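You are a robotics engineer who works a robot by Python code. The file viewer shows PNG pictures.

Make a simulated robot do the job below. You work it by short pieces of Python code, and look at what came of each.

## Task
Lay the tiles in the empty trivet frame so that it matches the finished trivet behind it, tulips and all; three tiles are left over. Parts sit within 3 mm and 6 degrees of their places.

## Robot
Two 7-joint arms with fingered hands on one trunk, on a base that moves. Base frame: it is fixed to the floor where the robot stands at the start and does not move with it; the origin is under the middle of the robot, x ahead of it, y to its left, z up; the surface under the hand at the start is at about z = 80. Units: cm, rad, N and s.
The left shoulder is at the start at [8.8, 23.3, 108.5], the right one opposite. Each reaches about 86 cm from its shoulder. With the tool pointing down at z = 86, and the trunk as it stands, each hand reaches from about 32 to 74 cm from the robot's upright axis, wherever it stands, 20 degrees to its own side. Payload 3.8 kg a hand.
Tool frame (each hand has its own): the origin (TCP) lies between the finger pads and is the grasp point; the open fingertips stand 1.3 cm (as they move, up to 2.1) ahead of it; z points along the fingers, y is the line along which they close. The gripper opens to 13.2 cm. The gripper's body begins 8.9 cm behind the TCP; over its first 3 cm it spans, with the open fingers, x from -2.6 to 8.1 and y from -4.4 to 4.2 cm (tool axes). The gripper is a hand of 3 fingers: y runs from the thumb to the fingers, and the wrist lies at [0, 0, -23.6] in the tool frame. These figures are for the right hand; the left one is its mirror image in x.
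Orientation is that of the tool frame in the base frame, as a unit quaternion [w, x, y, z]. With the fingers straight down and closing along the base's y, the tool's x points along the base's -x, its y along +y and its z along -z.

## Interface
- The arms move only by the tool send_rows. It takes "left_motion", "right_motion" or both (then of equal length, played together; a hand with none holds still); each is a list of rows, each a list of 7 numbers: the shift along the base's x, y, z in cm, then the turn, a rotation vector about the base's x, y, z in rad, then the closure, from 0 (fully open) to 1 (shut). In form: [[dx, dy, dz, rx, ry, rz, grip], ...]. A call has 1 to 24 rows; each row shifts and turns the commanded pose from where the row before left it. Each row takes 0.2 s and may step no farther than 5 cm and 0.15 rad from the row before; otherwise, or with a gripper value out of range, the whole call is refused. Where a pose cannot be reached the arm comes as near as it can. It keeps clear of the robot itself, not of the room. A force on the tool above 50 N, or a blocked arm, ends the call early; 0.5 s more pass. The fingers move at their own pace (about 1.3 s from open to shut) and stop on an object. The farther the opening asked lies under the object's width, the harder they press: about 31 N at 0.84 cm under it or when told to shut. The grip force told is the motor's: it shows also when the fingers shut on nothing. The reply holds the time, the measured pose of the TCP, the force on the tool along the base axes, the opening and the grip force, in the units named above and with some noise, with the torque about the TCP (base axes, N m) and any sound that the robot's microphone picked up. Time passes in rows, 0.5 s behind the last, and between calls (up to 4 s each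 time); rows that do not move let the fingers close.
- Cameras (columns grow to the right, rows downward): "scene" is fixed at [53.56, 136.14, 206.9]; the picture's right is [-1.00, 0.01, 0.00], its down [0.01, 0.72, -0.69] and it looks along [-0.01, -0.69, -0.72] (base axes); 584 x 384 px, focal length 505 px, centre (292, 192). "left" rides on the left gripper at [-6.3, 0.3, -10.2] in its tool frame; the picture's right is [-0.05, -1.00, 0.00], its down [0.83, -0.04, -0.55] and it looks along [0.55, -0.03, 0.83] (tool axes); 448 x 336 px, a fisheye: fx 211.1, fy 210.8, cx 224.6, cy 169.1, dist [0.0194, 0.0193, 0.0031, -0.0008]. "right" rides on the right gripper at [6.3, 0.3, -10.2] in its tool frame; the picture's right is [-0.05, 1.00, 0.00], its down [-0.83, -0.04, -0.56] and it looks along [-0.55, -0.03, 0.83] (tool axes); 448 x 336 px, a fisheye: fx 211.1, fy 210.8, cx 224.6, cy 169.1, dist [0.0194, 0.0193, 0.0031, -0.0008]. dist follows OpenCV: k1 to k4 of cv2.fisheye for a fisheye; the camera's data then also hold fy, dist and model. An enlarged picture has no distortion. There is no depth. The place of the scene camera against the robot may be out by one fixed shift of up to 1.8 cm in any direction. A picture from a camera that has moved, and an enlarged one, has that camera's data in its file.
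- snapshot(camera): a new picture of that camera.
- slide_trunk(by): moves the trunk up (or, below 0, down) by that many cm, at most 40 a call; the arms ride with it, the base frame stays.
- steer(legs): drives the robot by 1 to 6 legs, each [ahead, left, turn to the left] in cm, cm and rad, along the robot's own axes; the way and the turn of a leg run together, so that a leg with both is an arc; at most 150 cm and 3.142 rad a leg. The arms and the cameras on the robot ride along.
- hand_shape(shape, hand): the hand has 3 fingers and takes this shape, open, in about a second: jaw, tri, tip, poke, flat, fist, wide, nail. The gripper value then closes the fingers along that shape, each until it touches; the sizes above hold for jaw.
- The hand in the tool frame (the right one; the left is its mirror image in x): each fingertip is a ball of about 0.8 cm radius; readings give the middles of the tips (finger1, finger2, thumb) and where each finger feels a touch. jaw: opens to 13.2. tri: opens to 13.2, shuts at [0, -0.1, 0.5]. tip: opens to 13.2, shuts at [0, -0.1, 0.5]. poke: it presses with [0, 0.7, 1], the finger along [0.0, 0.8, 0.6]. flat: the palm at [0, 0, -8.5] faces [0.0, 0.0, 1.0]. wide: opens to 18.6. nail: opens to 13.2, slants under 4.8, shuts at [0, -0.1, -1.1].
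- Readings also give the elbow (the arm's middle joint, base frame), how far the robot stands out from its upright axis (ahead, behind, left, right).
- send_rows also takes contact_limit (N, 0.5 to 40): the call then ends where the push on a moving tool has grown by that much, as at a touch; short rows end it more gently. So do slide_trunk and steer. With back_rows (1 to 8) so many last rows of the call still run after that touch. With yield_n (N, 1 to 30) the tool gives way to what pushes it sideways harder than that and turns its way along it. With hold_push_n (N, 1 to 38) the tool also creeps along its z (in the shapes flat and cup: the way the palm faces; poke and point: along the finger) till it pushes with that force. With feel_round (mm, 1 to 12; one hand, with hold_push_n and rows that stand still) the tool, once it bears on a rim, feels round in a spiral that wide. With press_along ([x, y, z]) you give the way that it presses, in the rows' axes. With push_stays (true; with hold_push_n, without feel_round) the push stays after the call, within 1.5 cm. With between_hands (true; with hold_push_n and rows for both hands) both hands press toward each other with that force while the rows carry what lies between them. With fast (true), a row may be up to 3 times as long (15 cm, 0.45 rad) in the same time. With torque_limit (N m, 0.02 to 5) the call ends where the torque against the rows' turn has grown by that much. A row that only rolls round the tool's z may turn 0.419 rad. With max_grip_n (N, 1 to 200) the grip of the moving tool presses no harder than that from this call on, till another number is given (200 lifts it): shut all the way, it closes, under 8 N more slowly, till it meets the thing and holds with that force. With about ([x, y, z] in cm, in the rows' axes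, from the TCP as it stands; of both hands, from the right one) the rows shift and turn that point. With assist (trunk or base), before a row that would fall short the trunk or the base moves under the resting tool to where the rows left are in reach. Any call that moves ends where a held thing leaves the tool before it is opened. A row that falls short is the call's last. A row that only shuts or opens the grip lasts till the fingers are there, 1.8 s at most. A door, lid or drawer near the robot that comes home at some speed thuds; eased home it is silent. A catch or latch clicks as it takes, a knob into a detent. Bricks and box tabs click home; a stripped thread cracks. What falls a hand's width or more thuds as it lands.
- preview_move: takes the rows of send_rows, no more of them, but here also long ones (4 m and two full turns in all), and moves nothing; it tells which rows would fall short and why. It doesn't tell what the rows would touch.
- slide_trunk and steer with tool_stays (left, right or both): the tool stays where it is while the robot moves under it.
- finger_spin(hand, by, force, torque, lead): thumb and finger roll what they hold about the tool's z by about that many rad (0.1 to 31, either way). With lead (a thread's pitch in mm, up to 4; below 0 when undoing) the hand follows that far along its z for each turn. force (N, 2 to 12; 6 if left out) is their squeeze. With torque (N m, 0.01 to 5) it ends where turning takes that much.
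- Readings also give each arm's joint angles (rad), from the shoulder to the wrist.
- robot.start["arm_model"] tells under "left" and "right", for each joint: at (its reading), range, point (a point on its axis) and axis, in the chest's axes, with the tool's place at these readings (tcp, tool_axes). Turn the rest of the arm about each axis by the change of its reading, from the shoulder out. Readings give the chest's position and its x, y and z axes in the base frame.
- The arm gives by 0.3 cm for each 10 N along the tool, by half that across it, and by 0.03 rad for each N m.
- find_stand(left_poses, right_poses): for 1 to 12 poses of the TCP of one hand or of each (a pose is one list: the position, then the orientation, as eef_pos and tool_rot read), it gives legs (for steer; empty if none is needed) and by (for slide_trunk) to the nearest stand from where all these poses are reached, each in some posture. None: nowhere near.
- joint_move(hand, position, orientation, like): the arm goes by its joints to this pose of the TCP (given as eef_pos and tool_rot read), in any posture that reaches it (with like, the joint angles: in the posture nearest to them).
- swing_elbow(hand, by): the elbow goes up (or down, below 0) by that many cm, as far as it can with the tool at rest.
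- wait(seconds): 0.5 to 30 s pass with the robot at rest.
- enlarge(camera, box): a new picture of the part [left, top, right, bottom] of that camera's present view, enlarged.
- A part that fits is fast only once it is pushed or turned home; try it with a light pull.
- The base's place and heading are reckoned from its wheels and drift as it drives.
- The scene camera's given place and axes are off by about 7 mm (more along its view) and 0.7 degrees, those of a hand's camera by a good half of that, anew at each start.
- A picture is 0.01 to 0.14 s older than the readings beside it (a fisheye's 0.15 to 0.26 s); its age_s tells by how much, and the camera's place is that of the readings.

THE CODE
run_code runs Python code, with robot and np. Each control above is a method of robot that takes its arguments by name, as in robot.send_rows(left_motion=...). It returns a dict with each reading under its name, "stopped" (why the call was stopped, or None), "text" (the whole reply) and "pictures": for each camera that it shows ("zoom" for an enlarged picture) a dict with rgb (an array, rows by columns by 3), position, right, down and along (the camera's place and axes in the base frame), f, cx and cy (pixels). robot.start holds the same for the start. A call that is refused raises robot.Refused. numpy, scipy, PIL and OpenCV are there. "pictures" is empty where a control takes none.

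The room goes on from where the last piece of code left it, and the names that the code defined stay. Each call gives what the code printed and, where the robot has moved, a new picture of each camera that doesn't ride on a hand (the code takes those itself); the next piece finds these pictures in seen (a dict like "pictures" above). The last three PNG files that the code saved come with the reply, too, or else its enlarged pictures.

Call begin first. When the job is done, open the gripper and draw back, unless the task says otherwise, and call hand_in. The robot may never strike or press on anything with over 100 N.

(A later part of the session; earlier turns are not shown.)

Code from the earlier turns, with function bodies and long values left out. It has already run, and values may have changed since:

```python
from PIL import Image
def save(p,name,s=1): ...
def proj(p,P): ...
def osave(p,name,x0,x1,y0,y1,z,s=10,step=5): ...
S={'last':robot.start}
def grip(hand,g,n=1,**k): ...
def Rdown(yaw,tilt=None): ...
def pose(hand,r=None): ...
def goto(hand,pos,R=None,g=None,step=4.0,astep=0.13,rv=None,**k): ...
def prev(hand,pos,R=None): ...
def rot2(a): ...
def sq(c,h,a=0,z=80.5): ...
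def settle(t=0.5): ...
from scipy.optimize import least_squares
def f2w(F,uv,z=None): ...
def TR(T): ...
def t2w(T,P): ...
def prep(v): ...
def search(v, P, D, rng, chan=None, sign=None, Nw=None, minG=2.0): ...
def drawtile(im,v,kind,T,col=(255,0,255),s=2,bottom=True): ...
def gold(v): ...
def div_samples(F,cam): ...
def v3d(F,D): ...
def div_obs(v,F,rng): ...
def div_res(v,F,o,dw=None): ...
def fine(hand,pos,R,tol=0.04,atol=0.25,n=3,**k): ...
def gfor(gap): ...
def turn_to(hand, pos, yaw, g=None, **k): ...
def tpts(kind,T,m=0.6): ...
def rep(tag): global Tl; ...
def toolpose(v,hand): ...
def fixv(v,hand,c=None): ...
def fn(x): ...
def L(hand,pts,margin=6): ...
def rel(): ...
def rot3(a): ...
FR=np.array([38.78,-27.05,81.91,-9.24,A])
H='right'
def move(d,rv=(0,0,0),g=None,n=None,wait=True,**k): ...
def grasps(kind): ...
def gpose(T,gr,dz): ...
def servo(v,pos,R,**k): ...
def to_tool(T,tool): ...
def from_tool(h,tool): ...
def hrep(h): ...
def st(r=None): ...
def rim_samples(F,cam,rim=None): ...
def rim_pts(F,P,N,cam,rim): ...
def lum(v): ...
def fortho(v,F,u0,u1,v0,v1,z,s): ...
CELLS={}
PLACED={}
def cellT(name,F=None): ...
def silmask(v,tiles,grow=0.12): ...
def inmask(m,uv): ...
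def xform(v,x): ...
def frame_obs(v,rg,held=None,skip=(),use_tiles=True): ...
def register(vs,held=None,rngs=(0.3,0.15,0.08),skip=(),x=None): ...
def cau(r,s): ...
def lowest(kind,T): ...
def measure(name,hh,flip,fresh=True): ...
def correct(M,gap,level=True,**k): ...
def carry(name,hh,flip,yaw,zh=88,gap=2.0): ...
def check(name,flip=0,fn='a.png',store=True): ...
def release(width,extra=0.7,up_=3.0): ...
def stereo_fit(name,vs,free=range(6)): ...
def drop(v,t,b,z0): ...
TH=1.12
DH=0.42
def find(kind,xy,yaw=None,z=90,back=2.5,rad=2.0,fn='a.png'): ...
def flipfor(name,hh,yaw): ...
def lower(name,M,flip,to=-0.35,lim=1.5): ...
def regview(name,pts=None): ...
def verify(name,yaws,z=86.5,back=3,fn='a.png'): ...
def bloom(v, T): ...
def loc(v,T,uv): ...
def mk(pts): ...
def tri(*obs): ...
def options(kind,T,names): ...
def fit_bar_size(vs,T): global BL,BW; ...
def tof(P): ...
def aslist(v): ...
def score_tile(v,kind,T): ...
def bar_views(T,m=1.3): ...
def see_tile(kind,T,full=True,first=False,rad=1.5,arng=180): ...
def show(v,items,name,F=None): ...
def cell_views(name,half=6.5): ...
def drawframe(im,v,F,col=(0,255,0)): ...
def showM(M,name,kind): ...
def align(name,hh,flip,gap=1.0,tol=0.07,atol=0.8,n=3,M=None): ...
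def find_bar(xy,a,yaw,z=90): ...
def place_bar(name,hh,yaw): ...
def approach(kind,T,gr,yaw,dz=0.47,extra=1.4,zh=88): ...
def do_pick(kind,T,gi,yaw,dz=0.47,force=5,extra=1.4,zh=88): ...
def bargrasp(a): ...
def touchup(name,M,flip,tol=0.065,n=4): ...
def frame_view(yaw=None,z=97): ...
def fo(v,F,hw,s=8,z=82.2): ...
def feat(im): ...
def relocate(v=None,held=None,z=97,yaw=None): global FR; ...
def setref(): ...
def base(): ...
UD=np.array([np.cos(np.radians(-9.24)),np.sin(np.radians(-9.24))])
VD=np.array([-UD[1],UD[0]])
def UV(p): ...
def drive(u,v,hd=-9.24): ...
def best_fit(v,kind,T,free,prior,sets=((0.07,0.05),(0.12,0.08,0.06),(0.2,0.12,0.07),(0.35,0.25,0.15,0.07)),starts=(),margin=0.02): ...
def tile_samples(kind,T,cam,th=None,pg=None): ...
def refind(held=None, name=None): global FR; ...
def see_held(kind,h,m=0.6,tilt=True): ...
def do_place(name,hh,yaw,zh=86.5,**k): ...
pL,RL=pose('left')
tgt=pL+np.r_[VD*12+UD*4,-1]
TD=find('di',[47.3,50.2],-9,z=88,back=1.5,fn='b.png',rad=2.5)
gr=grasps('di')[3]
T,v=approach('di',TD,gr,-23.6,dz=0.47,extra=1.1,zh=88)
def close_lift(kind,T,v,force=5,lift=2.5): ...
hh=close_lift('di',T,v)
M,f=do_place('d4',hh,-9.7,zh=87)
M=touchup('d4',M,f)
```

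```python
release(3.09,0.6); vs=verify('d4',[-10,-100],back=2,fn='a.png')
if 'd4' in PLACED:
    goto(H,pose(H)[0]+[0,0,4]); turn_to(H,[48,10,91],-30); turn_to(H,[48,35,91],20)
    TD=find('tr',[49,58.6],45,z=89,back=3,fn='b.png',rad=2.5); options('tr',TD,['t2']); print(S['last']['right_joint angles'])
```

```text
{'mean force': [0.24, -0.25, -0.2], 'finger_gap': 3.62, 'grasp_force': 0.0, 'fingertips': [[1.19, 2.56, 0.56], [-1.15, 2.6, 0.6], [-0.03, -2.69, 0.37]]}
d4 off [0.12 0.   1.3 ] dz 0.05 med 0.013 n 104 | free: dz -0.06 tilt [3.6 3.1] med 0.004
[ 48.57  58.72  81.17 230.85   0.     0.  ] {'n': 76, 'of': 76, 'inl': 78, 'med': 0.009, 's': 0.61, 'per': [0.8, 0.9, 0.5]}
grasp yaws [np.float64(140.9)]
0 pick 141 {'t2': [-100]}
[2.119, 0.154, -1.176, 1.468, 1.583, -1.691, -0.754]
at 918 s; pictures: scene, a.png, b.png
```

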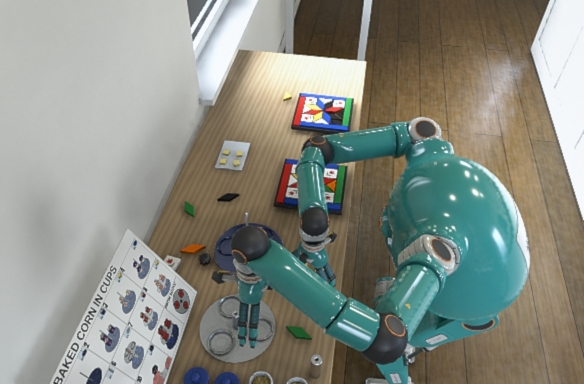

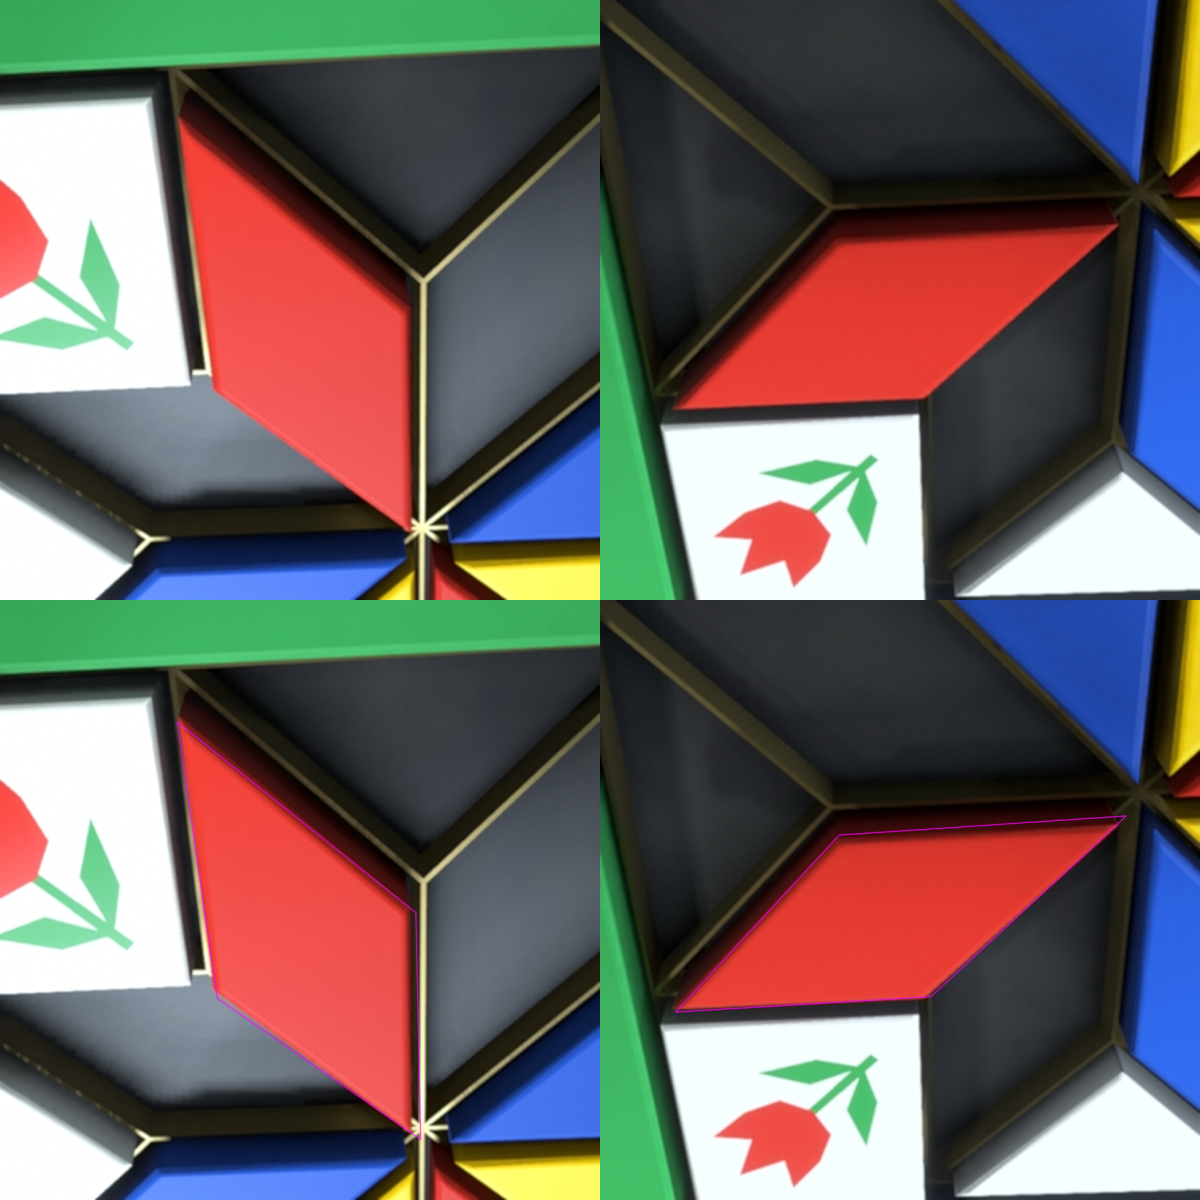

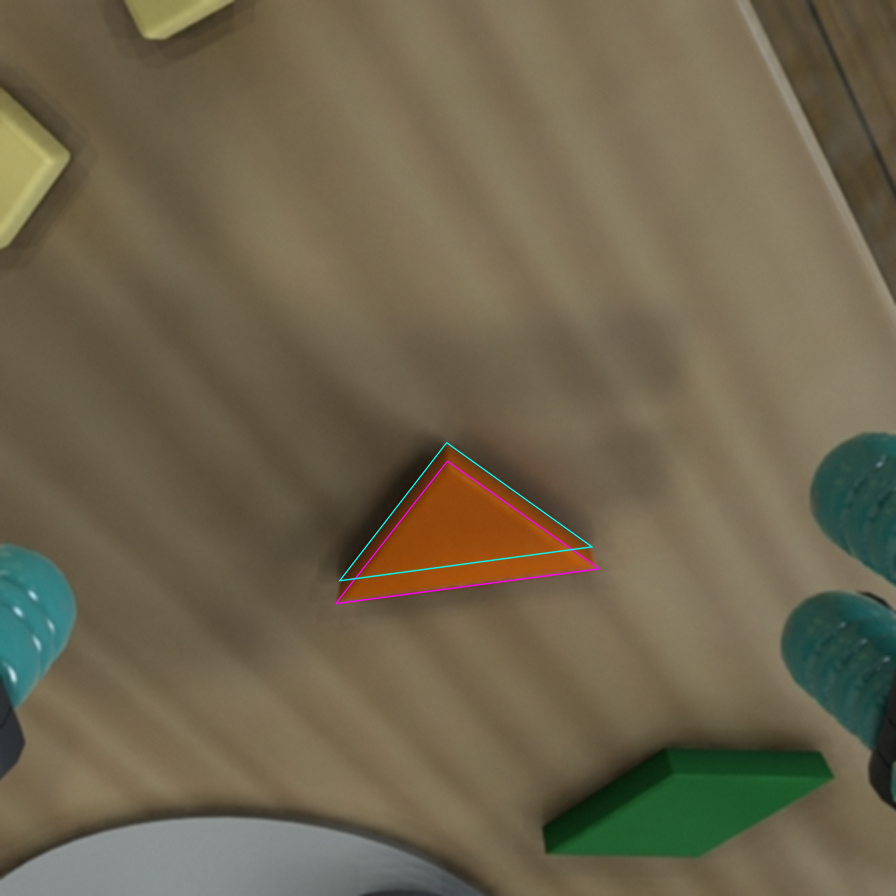

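```python
def stereo_fit(name,vs,free=range(6)):
    kind=CELLS[name][0]; k,c,uv,a=CELLS[name]; C=np.r_[f2w(FR,uv,FR[2]-DH+TH),FR[3]+a,0,0]; free=list(free); best=None
    for rgs in ((0.06,0.05),(0.1,0.07,0.05),(0.2,0.12,0.07,0.05),(0.35,0.2,0.1,0.05)):
        T=C.copy()
        for rg in rgs:
            O=[];tot=0
            for v in vs:
                P,D,W,N=tile_samples(kind,T,v['position']); k=P[:,2]>-0.5; P,D,W=P[k],D[k],W[k]
                e,n,sc,ok=search(v,t2w(T,P),D@TR(T).T,rg); O.append((v,P[ok],e[ok],n[ok],(W/sc)[ok])); tot+=len(ok)
            def fn_(x):
                T2=T.copy(); T2[free]=x; return np.concatenate([cau(((proj(v,t2w(T2,P))-e)*n).sum(1)*w,max(0.02,rg/4)) for v,P,e,n,w in O]+[(T2-C)*[0,0,0.01,0,0.001,0.001]])
            s=least_squares(fn_,T[free]); T[free]=s.x
        sc_=np.exp(-0.5*(s.fun[:-6]/0.012)**2).sum()/tot
        if best is None or sc_>best[0]+0.01: best=(sc_,T,s)
    sc_,T,s=best; off=np.r_[(T[:2]-C[:2])@rot2(FR[3]),T[3]-C[3]]
    return T,off,T[2]-C[2],round(sc_,2),len(s.fun)
for fr in (range(6),(0,1,2,3),(0,1,3)):
    T,off,dz,sc_,n=stereo_fit('d4',vs,fr); print(off.round(2),round(dz,2),T[4:].round(1),sc_,n)
PLACED['d4']=off
hh=do_pick('tr',TD,0,141); print(S['last']['right_joint angles'])
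goto(H,pose(H)[0]*[1,1,0]+[0,0,87],step=1.5); turn_to(H,[48,30,87],40,step=3); turn_to(H,[48,5,87],-40,step=3)
M,f=do_place('t2',hh,-99.7,zh=87); M=touchup('t2',M,f); showM(M,'b.png','tr'); print(S['last']['right_joint angles'])
```

```text
[ 0.09 -0.14 -0.37] -0.06 [3.6 3.1] 0.77 116
[ 0.04 -0.07  0.13] -0.01 [0. 0.] 0.68 109
[ 0.03 -0.07  0.06] 0.0 [0. 0.] 0.68 118
goto err [-0.18 -0.17  0.25] 0.16
hover [ 48.36  58.92  81.07 230.69   0.     0.  ] {'n': 62, 'of': 62, 'inl': 68, 'med': 0.003, 's': 0.88, 'per': [0.8, 1.0, 1.0]}
down [ 48.53  58.86  81.12 230.74   0.     0.  ] 0.91 err [ 0.13  0.06 -0.08] -0.17 tcp z 81.71
in hand [0.06 0.   0.59] tilt [ 0.  -0.1] tcp z 81.71
{'mean force': [0.06, -0.13, -0.38], 'finger_gap': 1.66, 'grasp_force': 3.5, 'fingertips': [[1.21, 1.72, 0.49], [-1.16, 1.44, 0.53], [-0.03, -1.91, 0.45]], 'touch': [[0.68, 1.15, 0.47], [-0.68, 0.98, 0.48], [0.01, -1.24, 0.54]]}
lifted in hand [0.02 0.01 0.59] tilt [ 0.  -0.1] {'n': 37, 'of': 48, 'inl': 43, 'med': 0.002, 's': 0.7, 'per': [0.7, 0.8, 0.9]}
[2.077, 0.059, -1.265, 1.325, 1.506, -1.6, -2.501]
 err [-0.03 -0.04] yaw 0.40 tilt [-0.2  0.1] bottom over dividers 2.01..2.03 | tile 42 / 48 0.002 | frame {'div': 22, 'rim': 87, 'til': 925, 'med': 0.009, 'inl': 0.96} [-0.1  -0.06 -0.07 -0.29  0.03 -0.13]
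 err [-0.02 -0.03] yaw -0.04 tilt [-0.2  0. ] bottom over dividers 1.06..1.08 | tile 42 / 48 0.003 | frame {'div': 21, 'rim': 87, 'til': 934, 'med': 0.01, 'inl': 0.95} [-0.04 -0.08 -0.08 -0.32 -0.02 -0.08]
STOPPED: stopped in row 7 (right hand): the force on the tool changed by as much as was asked; the commanded pose now lies on the row's line, as far along as the tool got
{'mean force': [-0.1, 0.09, 0.31], 'finger_gap': 1.59, 'grasp_force': 3.5, 'fingertips': [[1.16, 1.6, 0.64], [-1.21, 1.49, 0.43], [0.03, -1.87, 0.33]], 'touch': [[0.76, 1.18, 0.69], [-0.69, 0.96, 0.43], [0.05, -1.18, 0.62]]}
 err [-0.02  0.02] yaw 0.41 tilt [-0.2  0.1] bottom over dividers 0.47..0.49 | tile 35 / 48 0.002 | frame {'div': 12, 'rim': 85, 'til': 992, 'med': 0.009, 'inl': 0.96} [-0.03 -0.03 -0.08 -0.36 -0.03 -0.11]
in hand [-0.    0.02  0.56] tilt [ 0.  -0.1] {'n': 33, 'of': 48, 'inl': 35, 'med': 0.002, 's': 0.56, 'per': [0.7, 0.8, 0.3]}
[1.347, 2.1, -1.407, 1.492, 2.061, -1.166, -0.342]
at 944 s; pictures: scene, a.png, b.png
```

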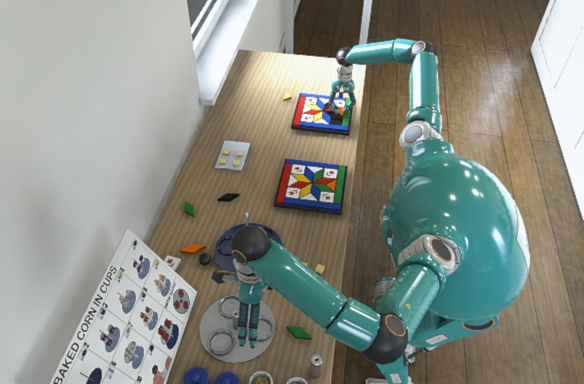

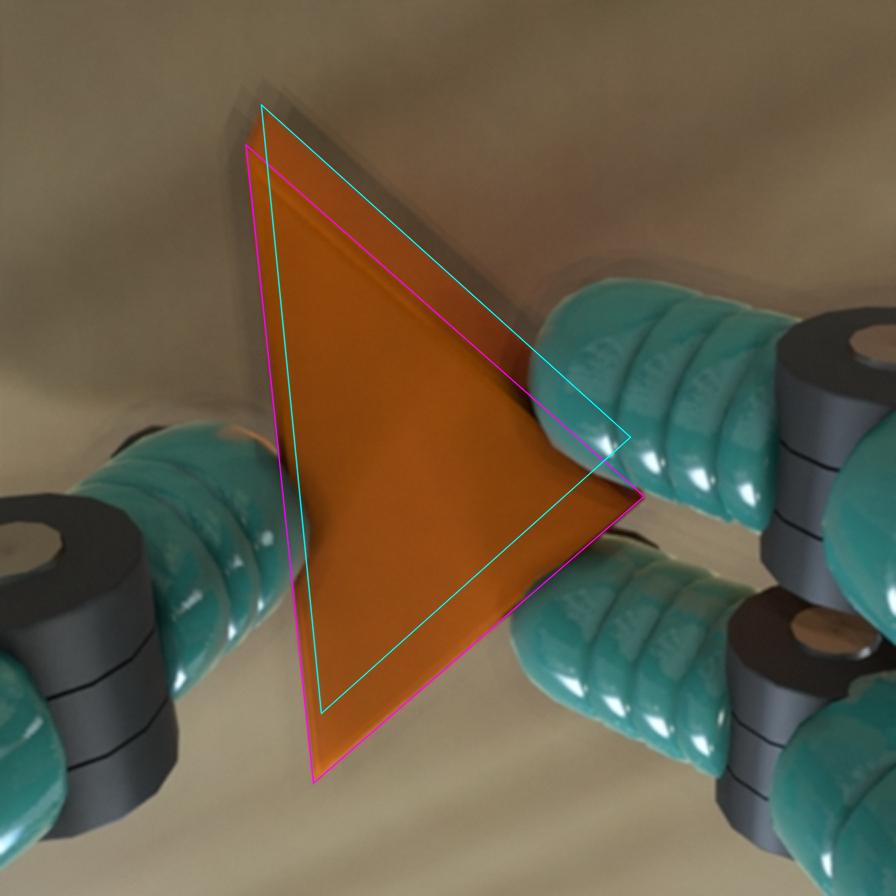

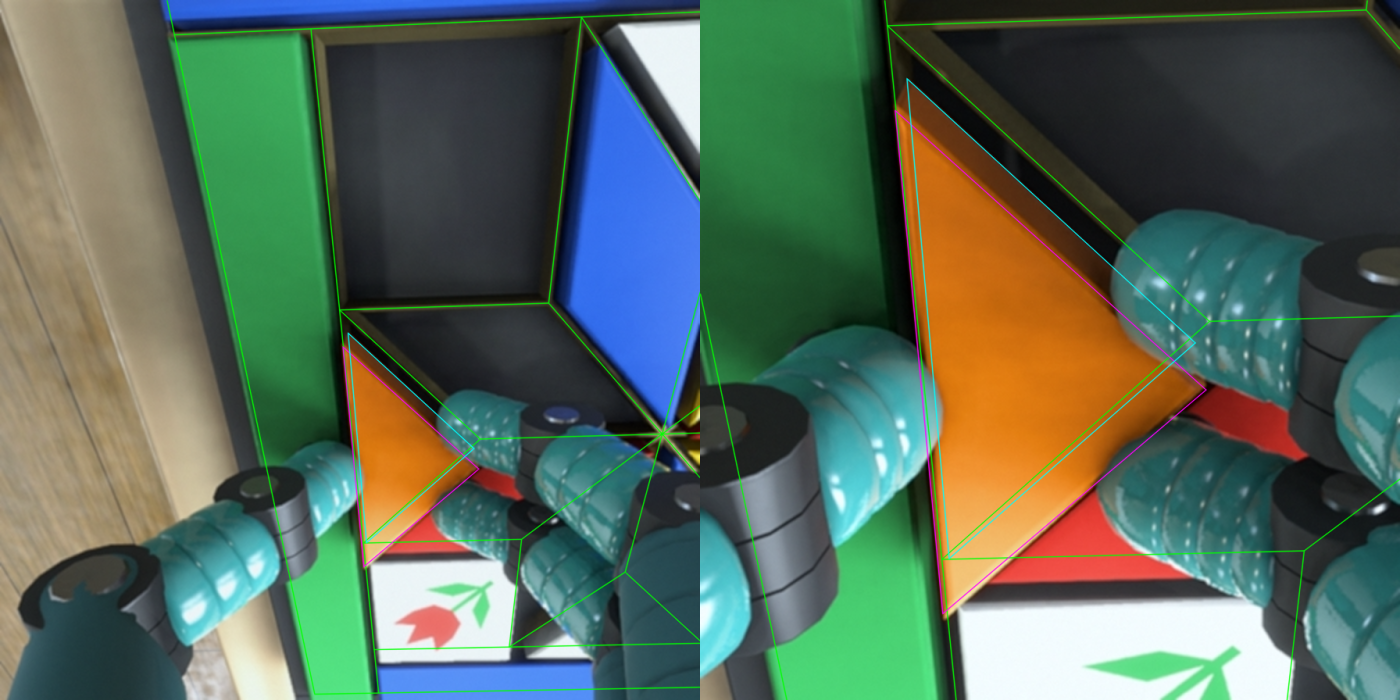

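```python
release(2.1,0.6)
vs=verify('t2',[-100,-10],back=2,fn='a.png')
print(list(PLACED))
```

```text
{'mean force': [-0.29, -0.03, 0.09], 'finger_gap': 2.49, 'grasp_force': 0.0, 'fingertips': [[1.21, 2.2, 0.73], [-1.18, 1.94, 0.51], [-0.02, -2.42, 0.47]]}
t2 off [ 0.06 -0.07 -0.15] dz -0.05 med 0.930 n 102 | free: dz -0.05 tilt [0.2 0. ] med 0.920
['d0', 'd6', 's0', 'd7', 'b1', 'b3', 't3', 'b0', 's3', 't0', 'd2', 't1', 'd1', 'b2', 's2', 'd4', 't2']
at 953 s; pictures: scene, a.png
```

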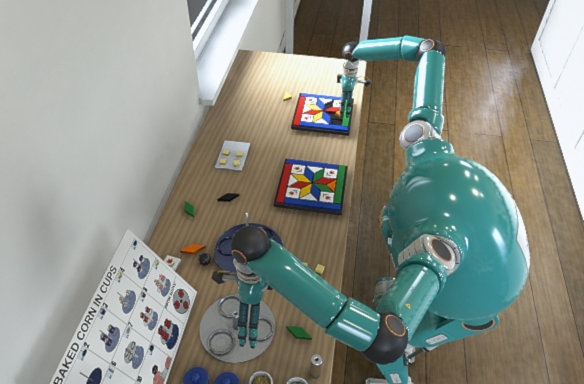

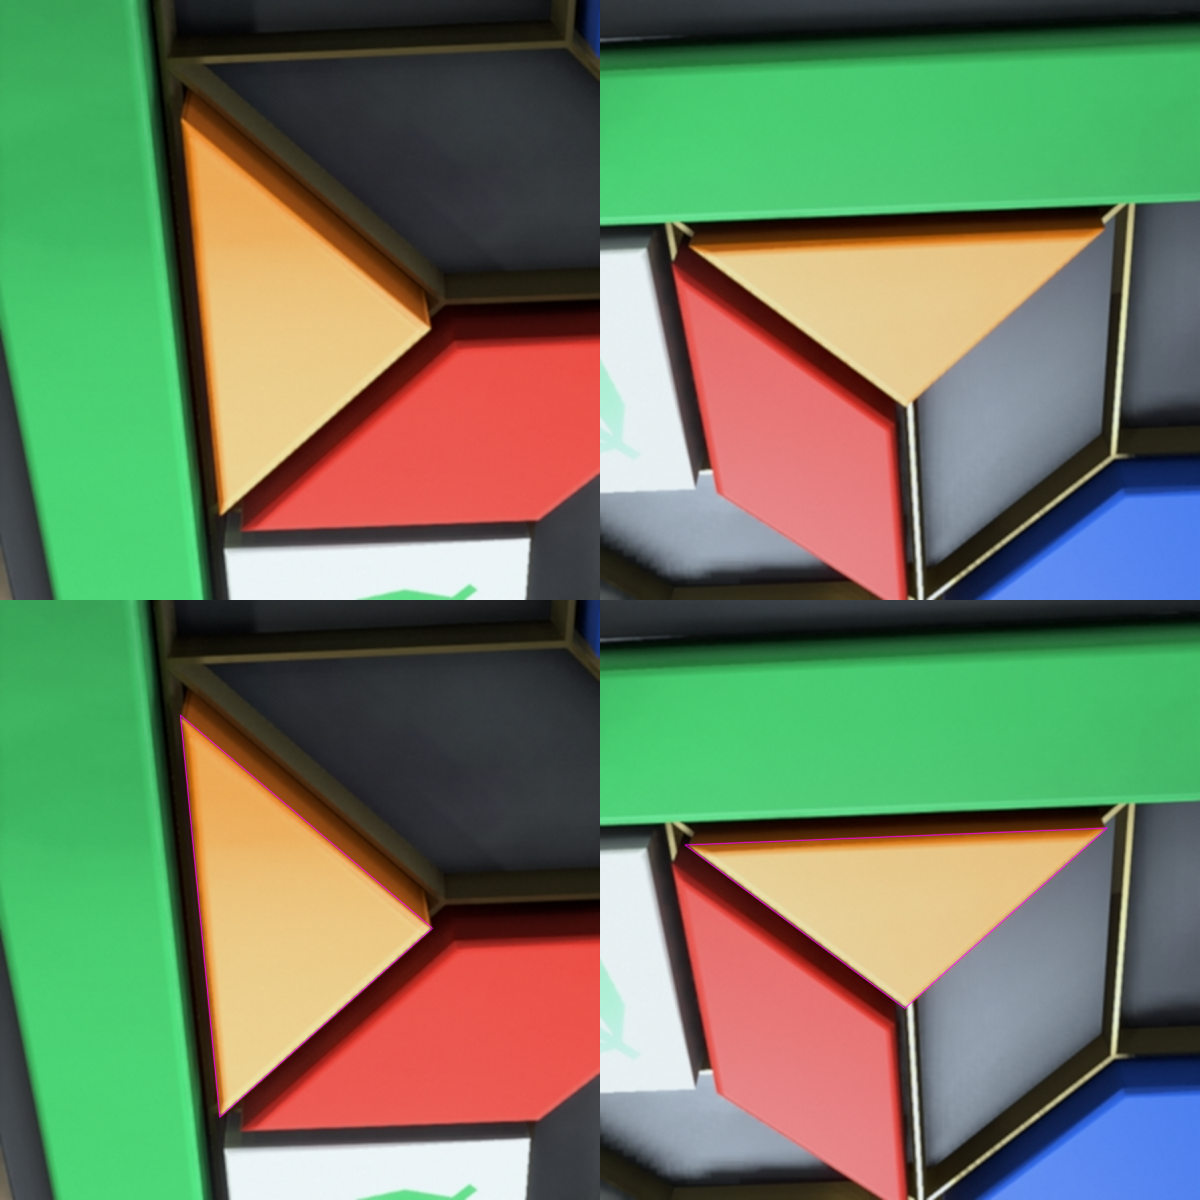

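```python
import inspect
print(pose(H),S)
```

```text
(array([ 30.22, -25.83,  86.49]), array([[-0.98483786,  0.17336821,  0.00615249],
       [ 0.17338022,  0.98485387,  0.0014706 ],
       [-0.00580435,  0.00251502, -0.99997999]])) {'last': {'stopped': None, 'text': 'clock: 953.2\nleft_eef_pos: [60.91, 78.6, 108.54]\nleft_tool_rot: [0.0, 0.087, 0.996, 0.0]\nleft_ft_force: [-0.7, 0.6, 0.7]\nleft_mean force: [-0.12, 0.45, -0.16]\nleft_ft_torque: [0.0, -0.04, -0.02]\nleft_finger_gap: 13.19\nleft_grasp_force: 0.0\nleft_shape: jaw\nleft_fingertips: [[-1.16, 7.37, 0.47], [1.2, 7.39, 0.44], [0.05, -7.47, 0.41]]\nleft_joint angles: [2.597, 1.712, -1.686, 1.573, -1.203, 1.923, -1.157]\nleft_elbow: [36.65, 91.39, 120.78]\nright_eef_pos: [30.22, -25.83, 86.49]\nright_tool_rot: [0.003, 0.087, 0.996, 0.001]\nright_ft_force: [-0.8, 0.2, -0.6]\nright_mean force: [-0.1, 0.17, 0.08]\nright_ft_torque: [0.02, 0.01, 0.01]\nright_finger_gap: 9.87\nright_grasp_force: 0.1\nright_shape: jaw\nright_fingertips: [[1.24, 5.79, 0.47], [-1.19, 5.68, 0.51], [0.02, -5.94, 0.36]]\nright_joint angles: [1.419, 2.178, -1.445, 1.546, 2.061, -1.199, -1.911]\nright_elbow: [6.54, -10.03, 119.58]\ntrunk travel left (down, up): [-37.2, 10.9]\nrobot x, y, heading: [8.62, 44.5, -0.166]\nstands out: [54.6, 28.0, 58.1, 73.2]\nchest position: [12.58, 43.56, 107.12]\nchest axes: [[0.8781, -0.1496, -0.4545], [0.1679, 0.9858, 0.0], [0.448, -0.0763, 0.8908]]', 'clock': 953.2, 'left_eef_pos': [60.91, 78.6, 108.54], 'left_tool_rot': [0.0, 0.087, 0.996, 0.0], 'left_ft_force': [-0.7, 0.6, 0.7], 'left_mean force': [-0.12, 0.45, -0.16], 'left_ft_torque': [0.0, -0.04, -0.02], 'left_finger_gap': 13.19, 'left_grasp_force': 0.0, 'left_shape': 'jaw', 'left_fingertips': [[-1.16, 7.37, 0.47], [1.2, 7.39, 0.44], [0.05, -7.47, 0.41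]], 'left_joint angles': [2.597, 1.712, -1.686, 1.573, -1.203, 1.923, -1.157], 'left_elbow': [36.65, 91.39, 120.78], 'right_eef_pos': [30.22, -25.83, 86.49], 'right_tool_rot': [0.003, 0.087, 0.996, 0.001], 'right_ft_force': [-0.8, 0.2, -0.6], 'right_mean force': [-0.1, 0.17, 0.08], 'right_ft_torque': [0.02, 0.01, 0.01], 'right_finger_gap': 9.87, 'right_grasp_force': 0.1, 'right_shape': 'jaw', 'right_fingertips': [[1.24, 5.79, 0.47], [-1.19, 5.68, 0.51], [0.02, -5.94, 0.36]], 'right_joint angles': [1.419, 2.178, -1.445, 1.546, 2.061, -1.199, -1.911], 'right_elbow': [6.54, -10.03, 119.58], 'trunk travel left (down, up)': [-37.2, 10.9], 'robot x, y, heading': [8.62, 44.5, -0.166], 'stands out': [54.6, 28.0, 58.1, 73.2], 'chest position': [12.58, 43.56, 107.12], 'chest axes': [[0.8781, -0.1496, -0.4545], [0.1679, 0.9858, 0.0], [0.448, -0.0763, 0.8908]], 'pictures': {}}, 'yaw': np.float64(-10.0), 'wide': False, 'h': (array([0.02198489, 0.00923979, 0.58873872]), array([[-3.60449854e-03,  9.99993318e-01,  6.09018489e-04],
       [ 9.99992844e-01,  3.60519529e-03, -1.14685200e-03],
       [-1.14903997e-03,  6.04880304e-04, -9.99999157e-01]])), 'ref': array([[[159, 151, 132],
        [159, 153, 134],
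        [159, 151, 132],
        ...,
        [238, 240, 227],
        [237, 238, 225],
        [238, 238, 224]],

       [[158, 153, 135],
        [161, 155, 136],
        [160, 153, 135],
        ...,
        [237, 238, 225],
        [237, 237, 224],
        [239, 240, 225]],

       [[151, 153, 137],
        [157, 153, 135],
        [159, 152, 134],
        ...,
        [236, 236, 224],
        [236, 236, 223],
        [237, 237, 223]],

       ...,

       [[143, 134, 109],
        [138, 128, 105],
        [134, 123, 102],
        ...,
        [229, 219, 189],
        [231, 220, 190],
        [231, 219, 189]],

       [[143, 133, 109],
        [138, 129, 105],
        [134, 124, 102],
        ...,
        [230, 219, 189],
        [232, 222, 192],
        [231, 221, 191]],

       [[144, 134, 111],
        [136, 127, 104],
        [132, 124, 101],
        ...,
        [227, 215, 183],
        [228, 217, 185],
        [229, 219, 186]]], shape=(192, 192, 3), dtype=uint8), 'sil': False}
at 953 s; pictures: none, as the robot has not moved
```

```python
setref()
r=robot.snapshot(camera='left'); p=r['pictures']['left']
Image.fromarray(np.asarray(p['rgb']).astype(np.uint8)).resize((1344,1008),Image.LANCZOS).save('a.png')
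print({k:p[k] for k in p if k!='rgb'})
r=robot.enlarge(camera='scene',box=[160,230,380,384]); Image.fromarray(np.asarray(r['pictures']['zoom']['rgb']).astype(np.uint8)).save('b.png')
```

```text
ref [-0.1   0.09 -0.11  0.06 -0.08 -0.02] {'div': 6, 'rim': 102, 'til': 914, 'med': 0.007, 'inl': 0.97}
{'position': array([ 67.06,  77.76, 118.75]), 'right': array([-1.200e-01, -9.928e-01,  3.000e-04]), 'down': array([-0.8257,  0.0999,  0.5551]), 'along': array([-0.5512,  0.0664, -0.8317]), 'f': 211.1, 'cx': 224.6, 'cy': 169.1, 'fy': 210.8, 'dist': array([ 0.0194,  0.0193,  0.0031, -0.0008]), 'model': 'fisheye', 'age_s': 0.258}
at 956 s; pictures: scene, a.png, b.png
```

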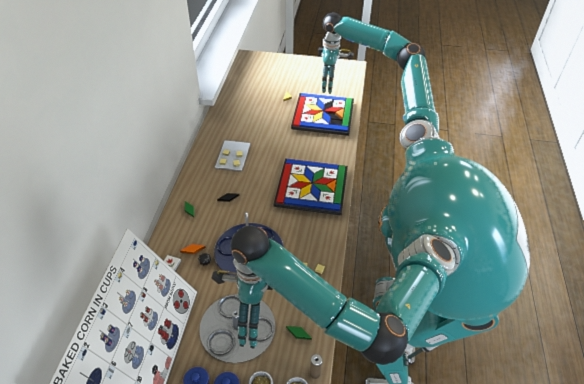

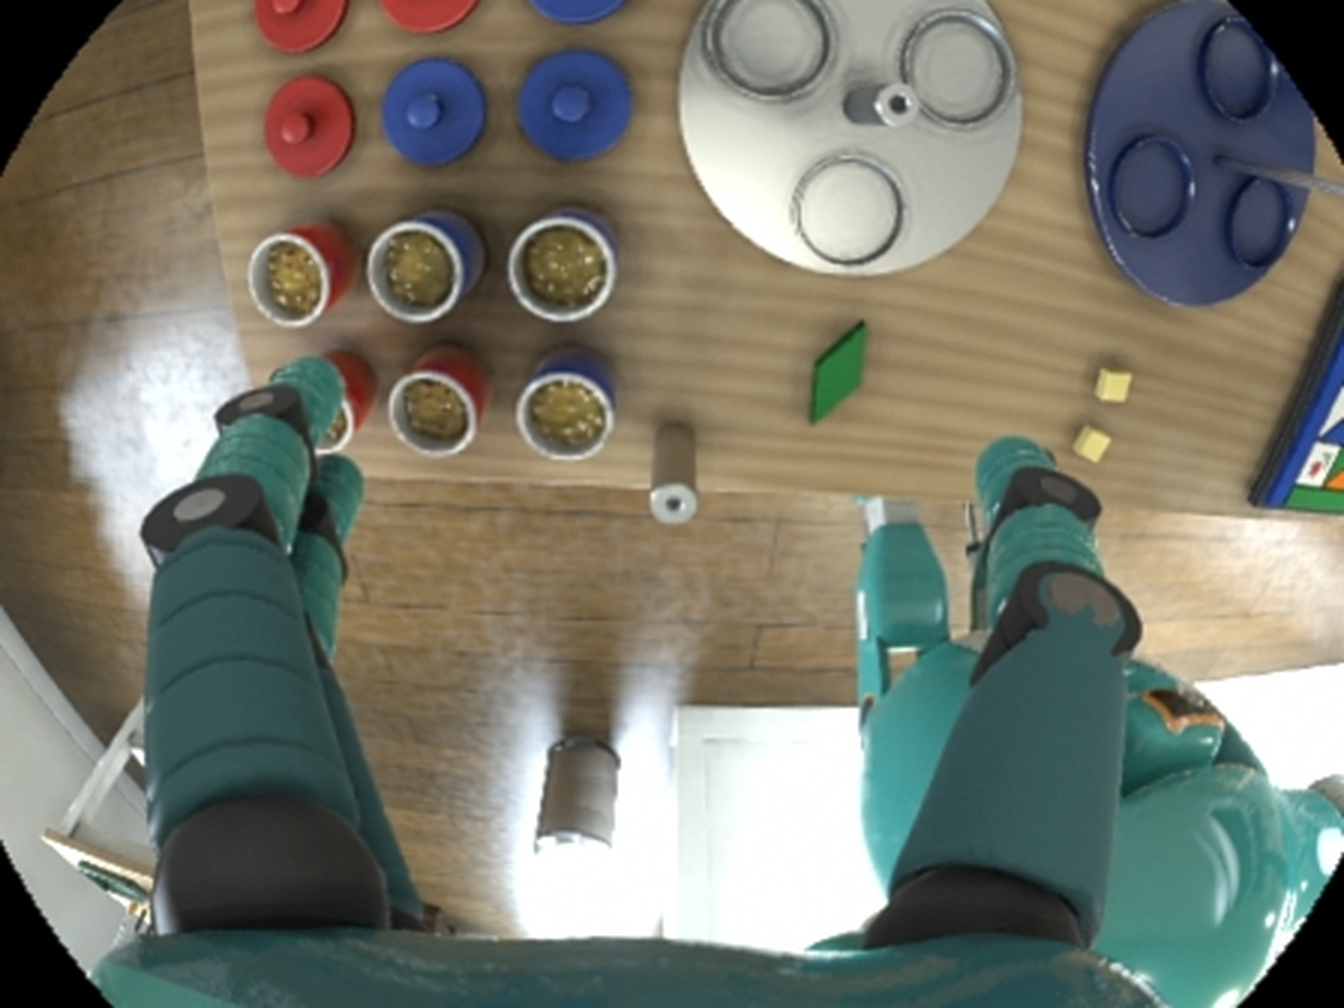

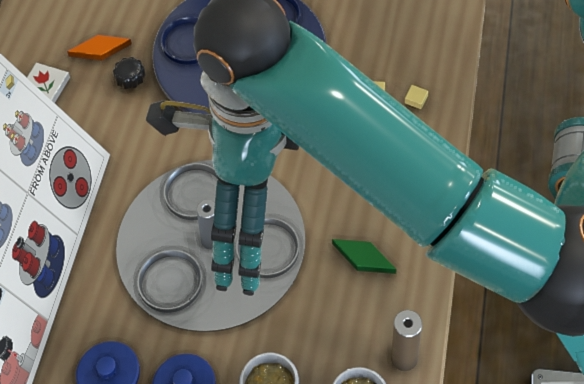

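```python
drive(1,72)
print(pose(H)[0], UV(pose(H)[0]))
goto(H,[46,30,97],Rdown(-10))
goto(H,[48,58,95],Rdown(-5))
T=find('di',[50.8,68.0],-5,z=92,back=2.5,rad=3)
options('di',T,['d3','d5'])
print(S['last']['right_joint angles'])
```

```text
base [12.29  70.15  -0.167] UV [ 0.9 71.2] {'finger_gap': 9.87, 'grasp_force': 0.2, 'fingertips': [[1.24, 5.79, 0.47], [-1.19, 5.68, 0.51], [0.02, -5.94, 0.36]]}
[41.48 -1.23 96.81] [41.13927385  5.44641602]
[ 50.57  69.    81.17 153.02   0.     0.  ] {'n': 70, 'of': 70, 'inl': 62, 'med': 0.01, 's': 0.57, 'per': [1.0, 0.9, 0.1, 1.0]}
grasp yaws [np.float64(175.5), np.float64(-4.5), np.float64(130.5), np.float64(-49.5)]
0 pick -184 {'d3': [-190, -10], 'd5': [-100, 80]}
1 pick -4 {'d3': [-10, -190], 'd5': [80, -100]}
2 pick 131 {'d3': [125, -55], 'd5': [-145, 35]}
3 pick -49 {'d3': [-55, 125], 'd5': [35, -145]}
[2.086, 0.609, -1.148, 1.979, 1.735, -1.688, 0.188]
at 965 s; pictures: scene, a.png
```

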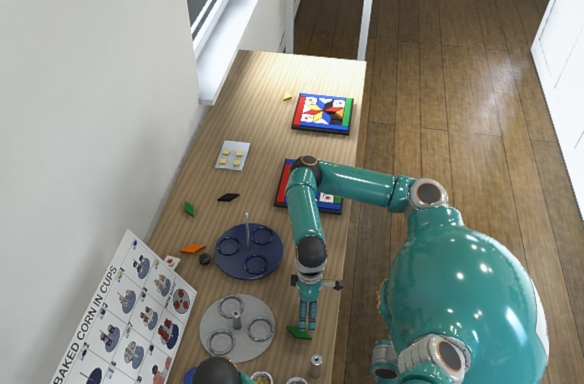

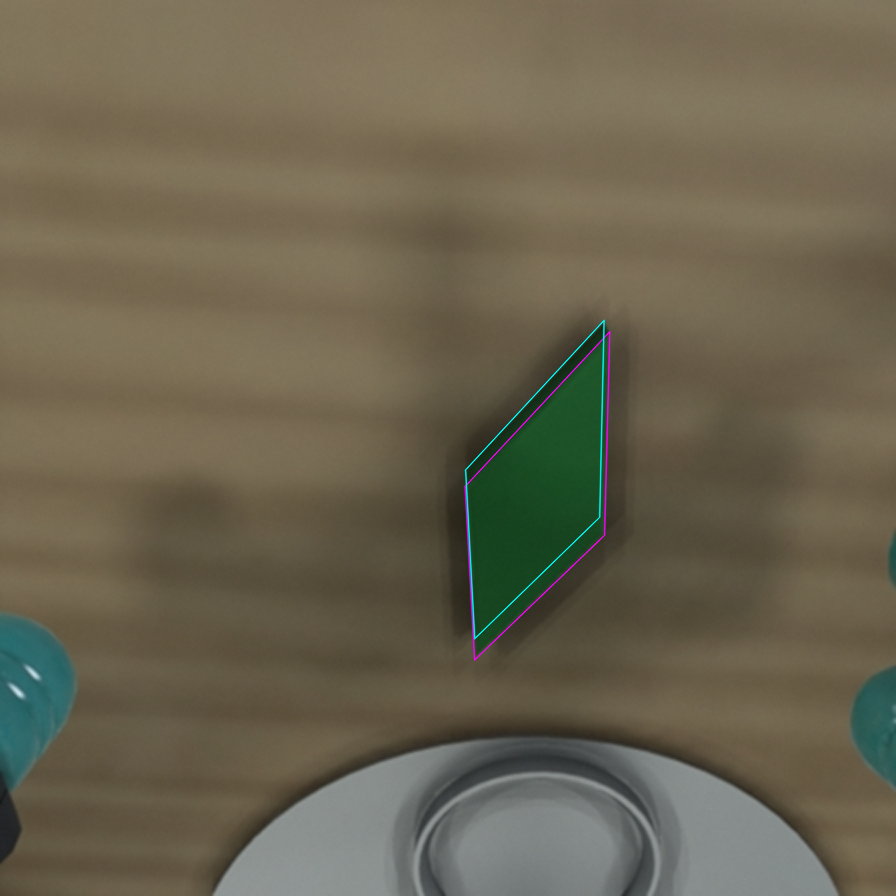

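```python
hh=do_pick('di',T,1,-4.5)
print(st(),pose(H)[0])
```

```text
hover [ 50.62  69.01  81.03 152.82   0.     0.  ] {'n': 70, 'of': 70, 'inl': 76, 'med': 0.005, 's': 0.87, 'per': [0.9, 1.0, 1.0, 1.0]}
down [ 50.75  68.94  81.15 152.9    0.     0.  ] 0.86 err [ 0.06  0.03 -0.08] -0.18 tcp z 81.71
in hand [-0.43 -0.02  0.56] tilt [0.2 0.1] tcp z 81.71
{'mean force': [0.28, -0.09, 0.18], 'finger_gap': 2.64, 'grasp_force': 5.0, 'fingertips': [[1.27, 2.1, 0.51], [-1.2, 2.16, 0.56], [0.0, -2.14, 0.34]], 'touch': [[1.2, 1.56, 0.57], [-0.92, 1.52, 0.5], [-0.02, -1.51, 0.33]]}
lifted in hand [-0.4  -0.02  0.53] tilt [0.2 0.1] {'n': 46, 'of': 56, 'inl': 52, 'med': 0.002, 's': 0.76, 'per': [1.0, 0.8, 0.9, 0.6]}
{'mean force': [0.0, -0.07, -0.56], 'finger_gap': 2.64, 'grasp_force': 5.3, 'fingertips': [[1.27, 2.1, 0.51], [-1.2, 2.16, 0.56], [0.0, -2.14, 0.34]], 'touch': [[1.15, 1.45, 0.5], [-0.88, 1.61, 0.56], [-0.02, -1.47, 0.38]]} [50.2  69.14 82.94]
at 973 s; pictures: scene, a.png
```

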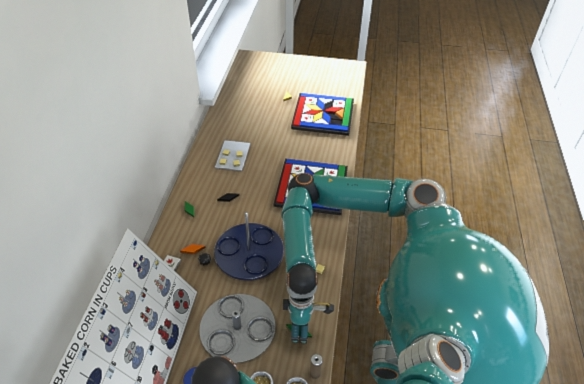

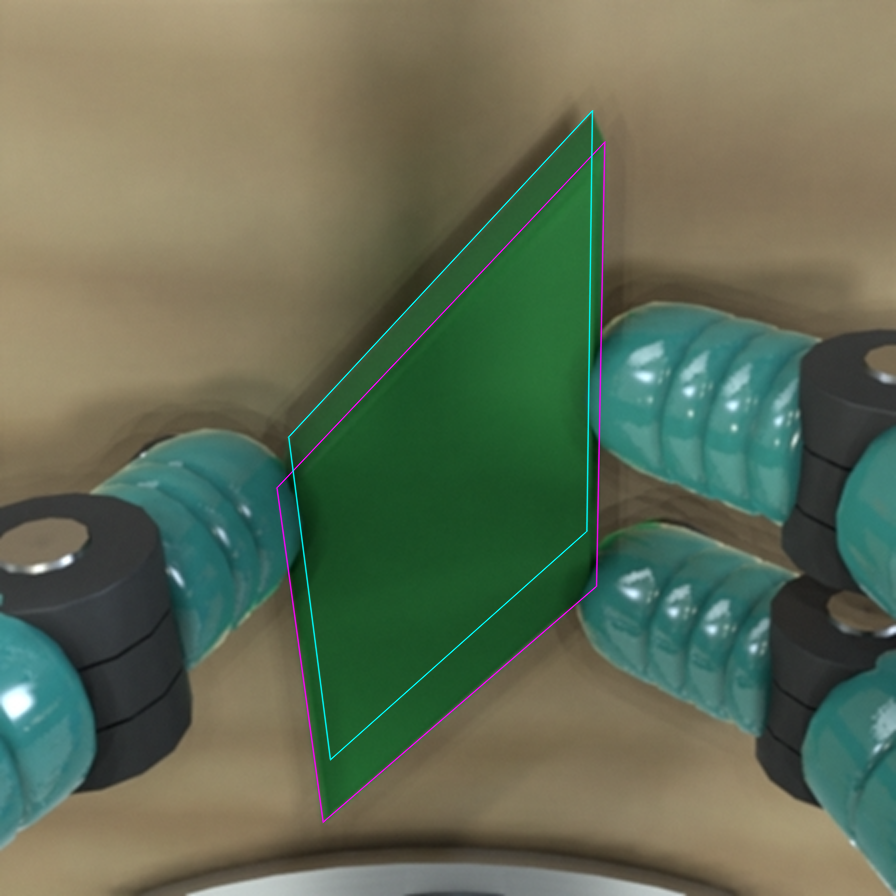

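```python
p=pose(H)[0]; goto(H,[p[0],p[1],87.5],step=1.5)
goto(H,[47,50,87.5],Rdown(-10),step=3); S['yaw']=-10
goto(H,[43,25,87.5],Rdown(-10),step=3)
T_,inf,v,h2=see_held('di',hh); print(hrep(h2),inf,st())
drive(1,45)
T_,inf,v,h2=see_held('di',hh); print(hrep(h2),inf,st()); hh=h2
print(pose(H)[0])
```

```text
in hand [-0.4  -0.01  0.54] tilt [0.2 0.1] {'n': 46, 'of': 56, 'inl': 52, 'med': 0.002, 's': 0.75, 'per': [1.0, 0.8, 0.9, 0.6]} {'finger_gap': 2.63, 'grasp_force': 5.8, 'fingertips': [[1.27, 2.1, 0.51], [-1.2, 2.16, 0.56], [0.0, -2.14, 0.34]], 'touch': [[1.1, 1.5, 0.51], [-0.88, 1.61, 0.54], [-0.02, -1.55, 0.37]]}
base [ 8.14  44.62  -0.164] UV [ 0.9 45.3] {'finger_gap': 2.63, 'grasp_force': 5.1, 'fingertips': [[1.27, 2.1, 0.51], [-1.2, 2.16, 0.56], [0.0, -2.14, 0.34]], 'touch': [[1.14, 1.54, 0.55], [-0.91, 1.58, 0.51], [-0.02, -1.5, 0.42]]}
in hand [-0.42 -0.01  0.53] tilt [0.2 0.1] {'n': 46, 'of': 56, 'inl': 52, 'med': 0.0, 's': 0.8, 'per': [1.0, 0.8, 0.9, 0.6]} {'finger_gap': 2.63, 'grasp_force': 5.1, 'fingertips': [[1.27, 2.1, 0.51], [-1.2, 2.16, 0.56], [0.0, -2.14, 0.34]], 'touch': [[1.14, 1.54, 0.55], [-0.91, 1.58, 0.51], [-0.02, -1.5, 0.42]]}
[38.8  -0.82 87.62]
at 981 s; pictures: scene, 2217_zoom.png, 2220_zoom.png
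```

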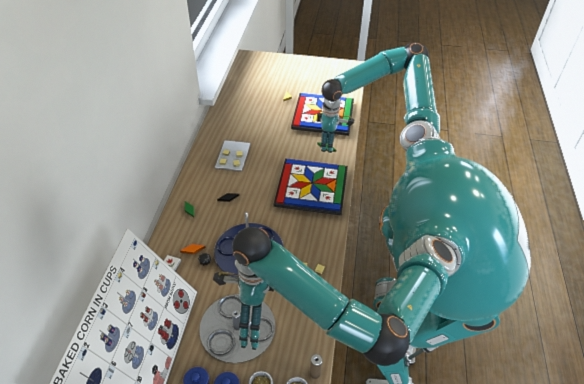

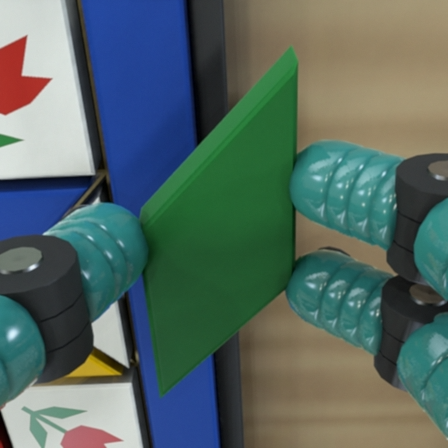

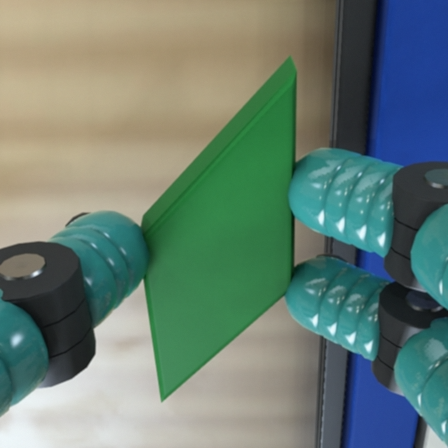

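```python
goto(H,[38,-26.5,89.5],Rdown(-10),step=3); settle(.6)
fi=refind(('di',hh)); print(FR)
```

```text
refind shift [-0.11 -0.12  0.  ] dz 0.04 {'div': 6, 'rim': 72, 'til': 537, 'med': 0.008, 'inl': 0.95}
[ 38.62936726 -27.42217672  81.91        -9.58158831   4.83      ]
at 984 s; pictures: scene, c.png
```

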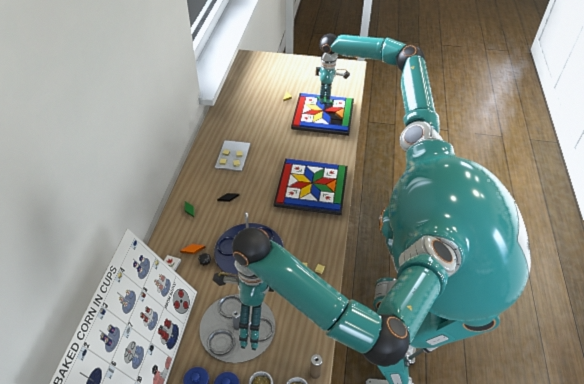

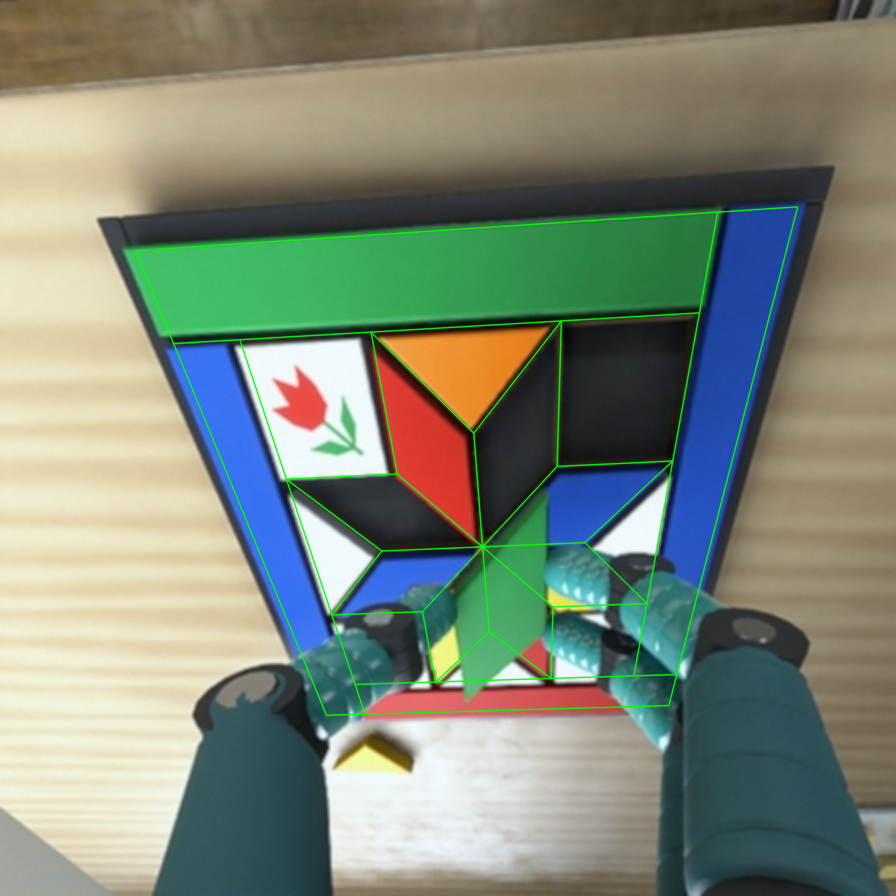

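```python
M,f=do_place('d3',hh,-10,zh=87)
M=touchup('d3',M,f)
showM(M,'b.png','di'); print(M['exy'],M['ea'],M['top'],st())
```

```text
err [ 0.09 -0.15] yaw -0.14 tilt [-0.3 -0.3] bottom over dividers 2.11..2.16 | tile 47 / 56 0.003 | frame {'div': 0, 'rim': 30, 'til': 1116, 'med': 0.008, 'inl': 0.93} [-0.05  0.16 -0.02 -0.03 -0.24  0.  ]
 err [-0.    0.06] yaw 0.07 tilt [-0.4 -0.3] bottom over dividers 0.97..1.03 | tile 49 / 56 0.002 | frame {'div': 0, 'rim': 28, 'til': 1156, 'med': 0.009, 'inl': 0.92} [-0.07  0.06 -0.12 -0.11 -0.23 -0.07]
STOPPED: stopped in row 7 (right hand): the force on the tool changed by as much as was asked; the commanded pose now lies on the row's line, as far along as the tool got
{'mean force': [-0.29, 0.03, 0.03], 'finger_gap': 2.49, 'grasp_force': 4.9, 'fingertips': [[1.27, 2.08, 0.53], [-1.23, 2.08, 0.52], [0.02, -2.16, 0.51]], 'touch': [[1.08, 1.51, 0.5], [-0.96, 1.46, 0.48], [-0.05, -1.54, 0.58]]}
 err [-0.02  0.14] yaw 0.01 tilt [-0.4 -0.3] bottom over dividers 0.48..0.55 | tile 48 / 56 0.002 | frame {'div': 0, 'rim': 29, 'til': 1164, 'med': 0.008, 'inl': 0.92} [-0.14  0.09 -0.08 -0.09 -0.26 -0.05]
in hand [-0.41 -0.05  0.56] tilt [0.2 0.1] {'n': 44, 'of': 56, 'inl': 48, 'med': 0.002, 's': 0.68, 'per': [1.0, 0.7, 0.9, 0.3]}
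 err [ 0.12 -0.08] yaw 0.18 tilt [-0.3 -0.3] bottom over dividers 0.60..0.66 | tile 50 / 56 0.004 | frame {'div': 0, 'rim': 27, 'til': 1202, 'med': 0.009, 'inl': 0.92} [-0.06  0.   -0.09 -0.1  -0.29 -0.06]
 err [-0.01  0.04] yaw -0.01 tilt [-0.4 -0.3] bottom over dividers 0.77..0.83 | tile 50 / 56 0.002 | frame {'div': 0, 'rim': 32, 'til': 1169, 'med': 0.008, 'inl': 0.92} [-0.07  0.23 -0.05 -0.07 -0.27 -0.06]
[-0.01293115  0.0443336 ] -0.011274903314756557 0.8282841202750006 {'mean force': [0.1, -0.05, -0.57], 'finger_gap': 2.49, 'grasp_force': 4.8, 'fingertips': [[1.27, 2.08, 0.53], [-1.23, 2.08, 0.52], [0.02, -2.16, 0.51]], 'touch': [[1.16, 1.53, 0.54], [-0.87, 1.51, 0.4], [-0.03, -1.52, 0.53]]}
at 992 s; pictures: scene, b.png
```

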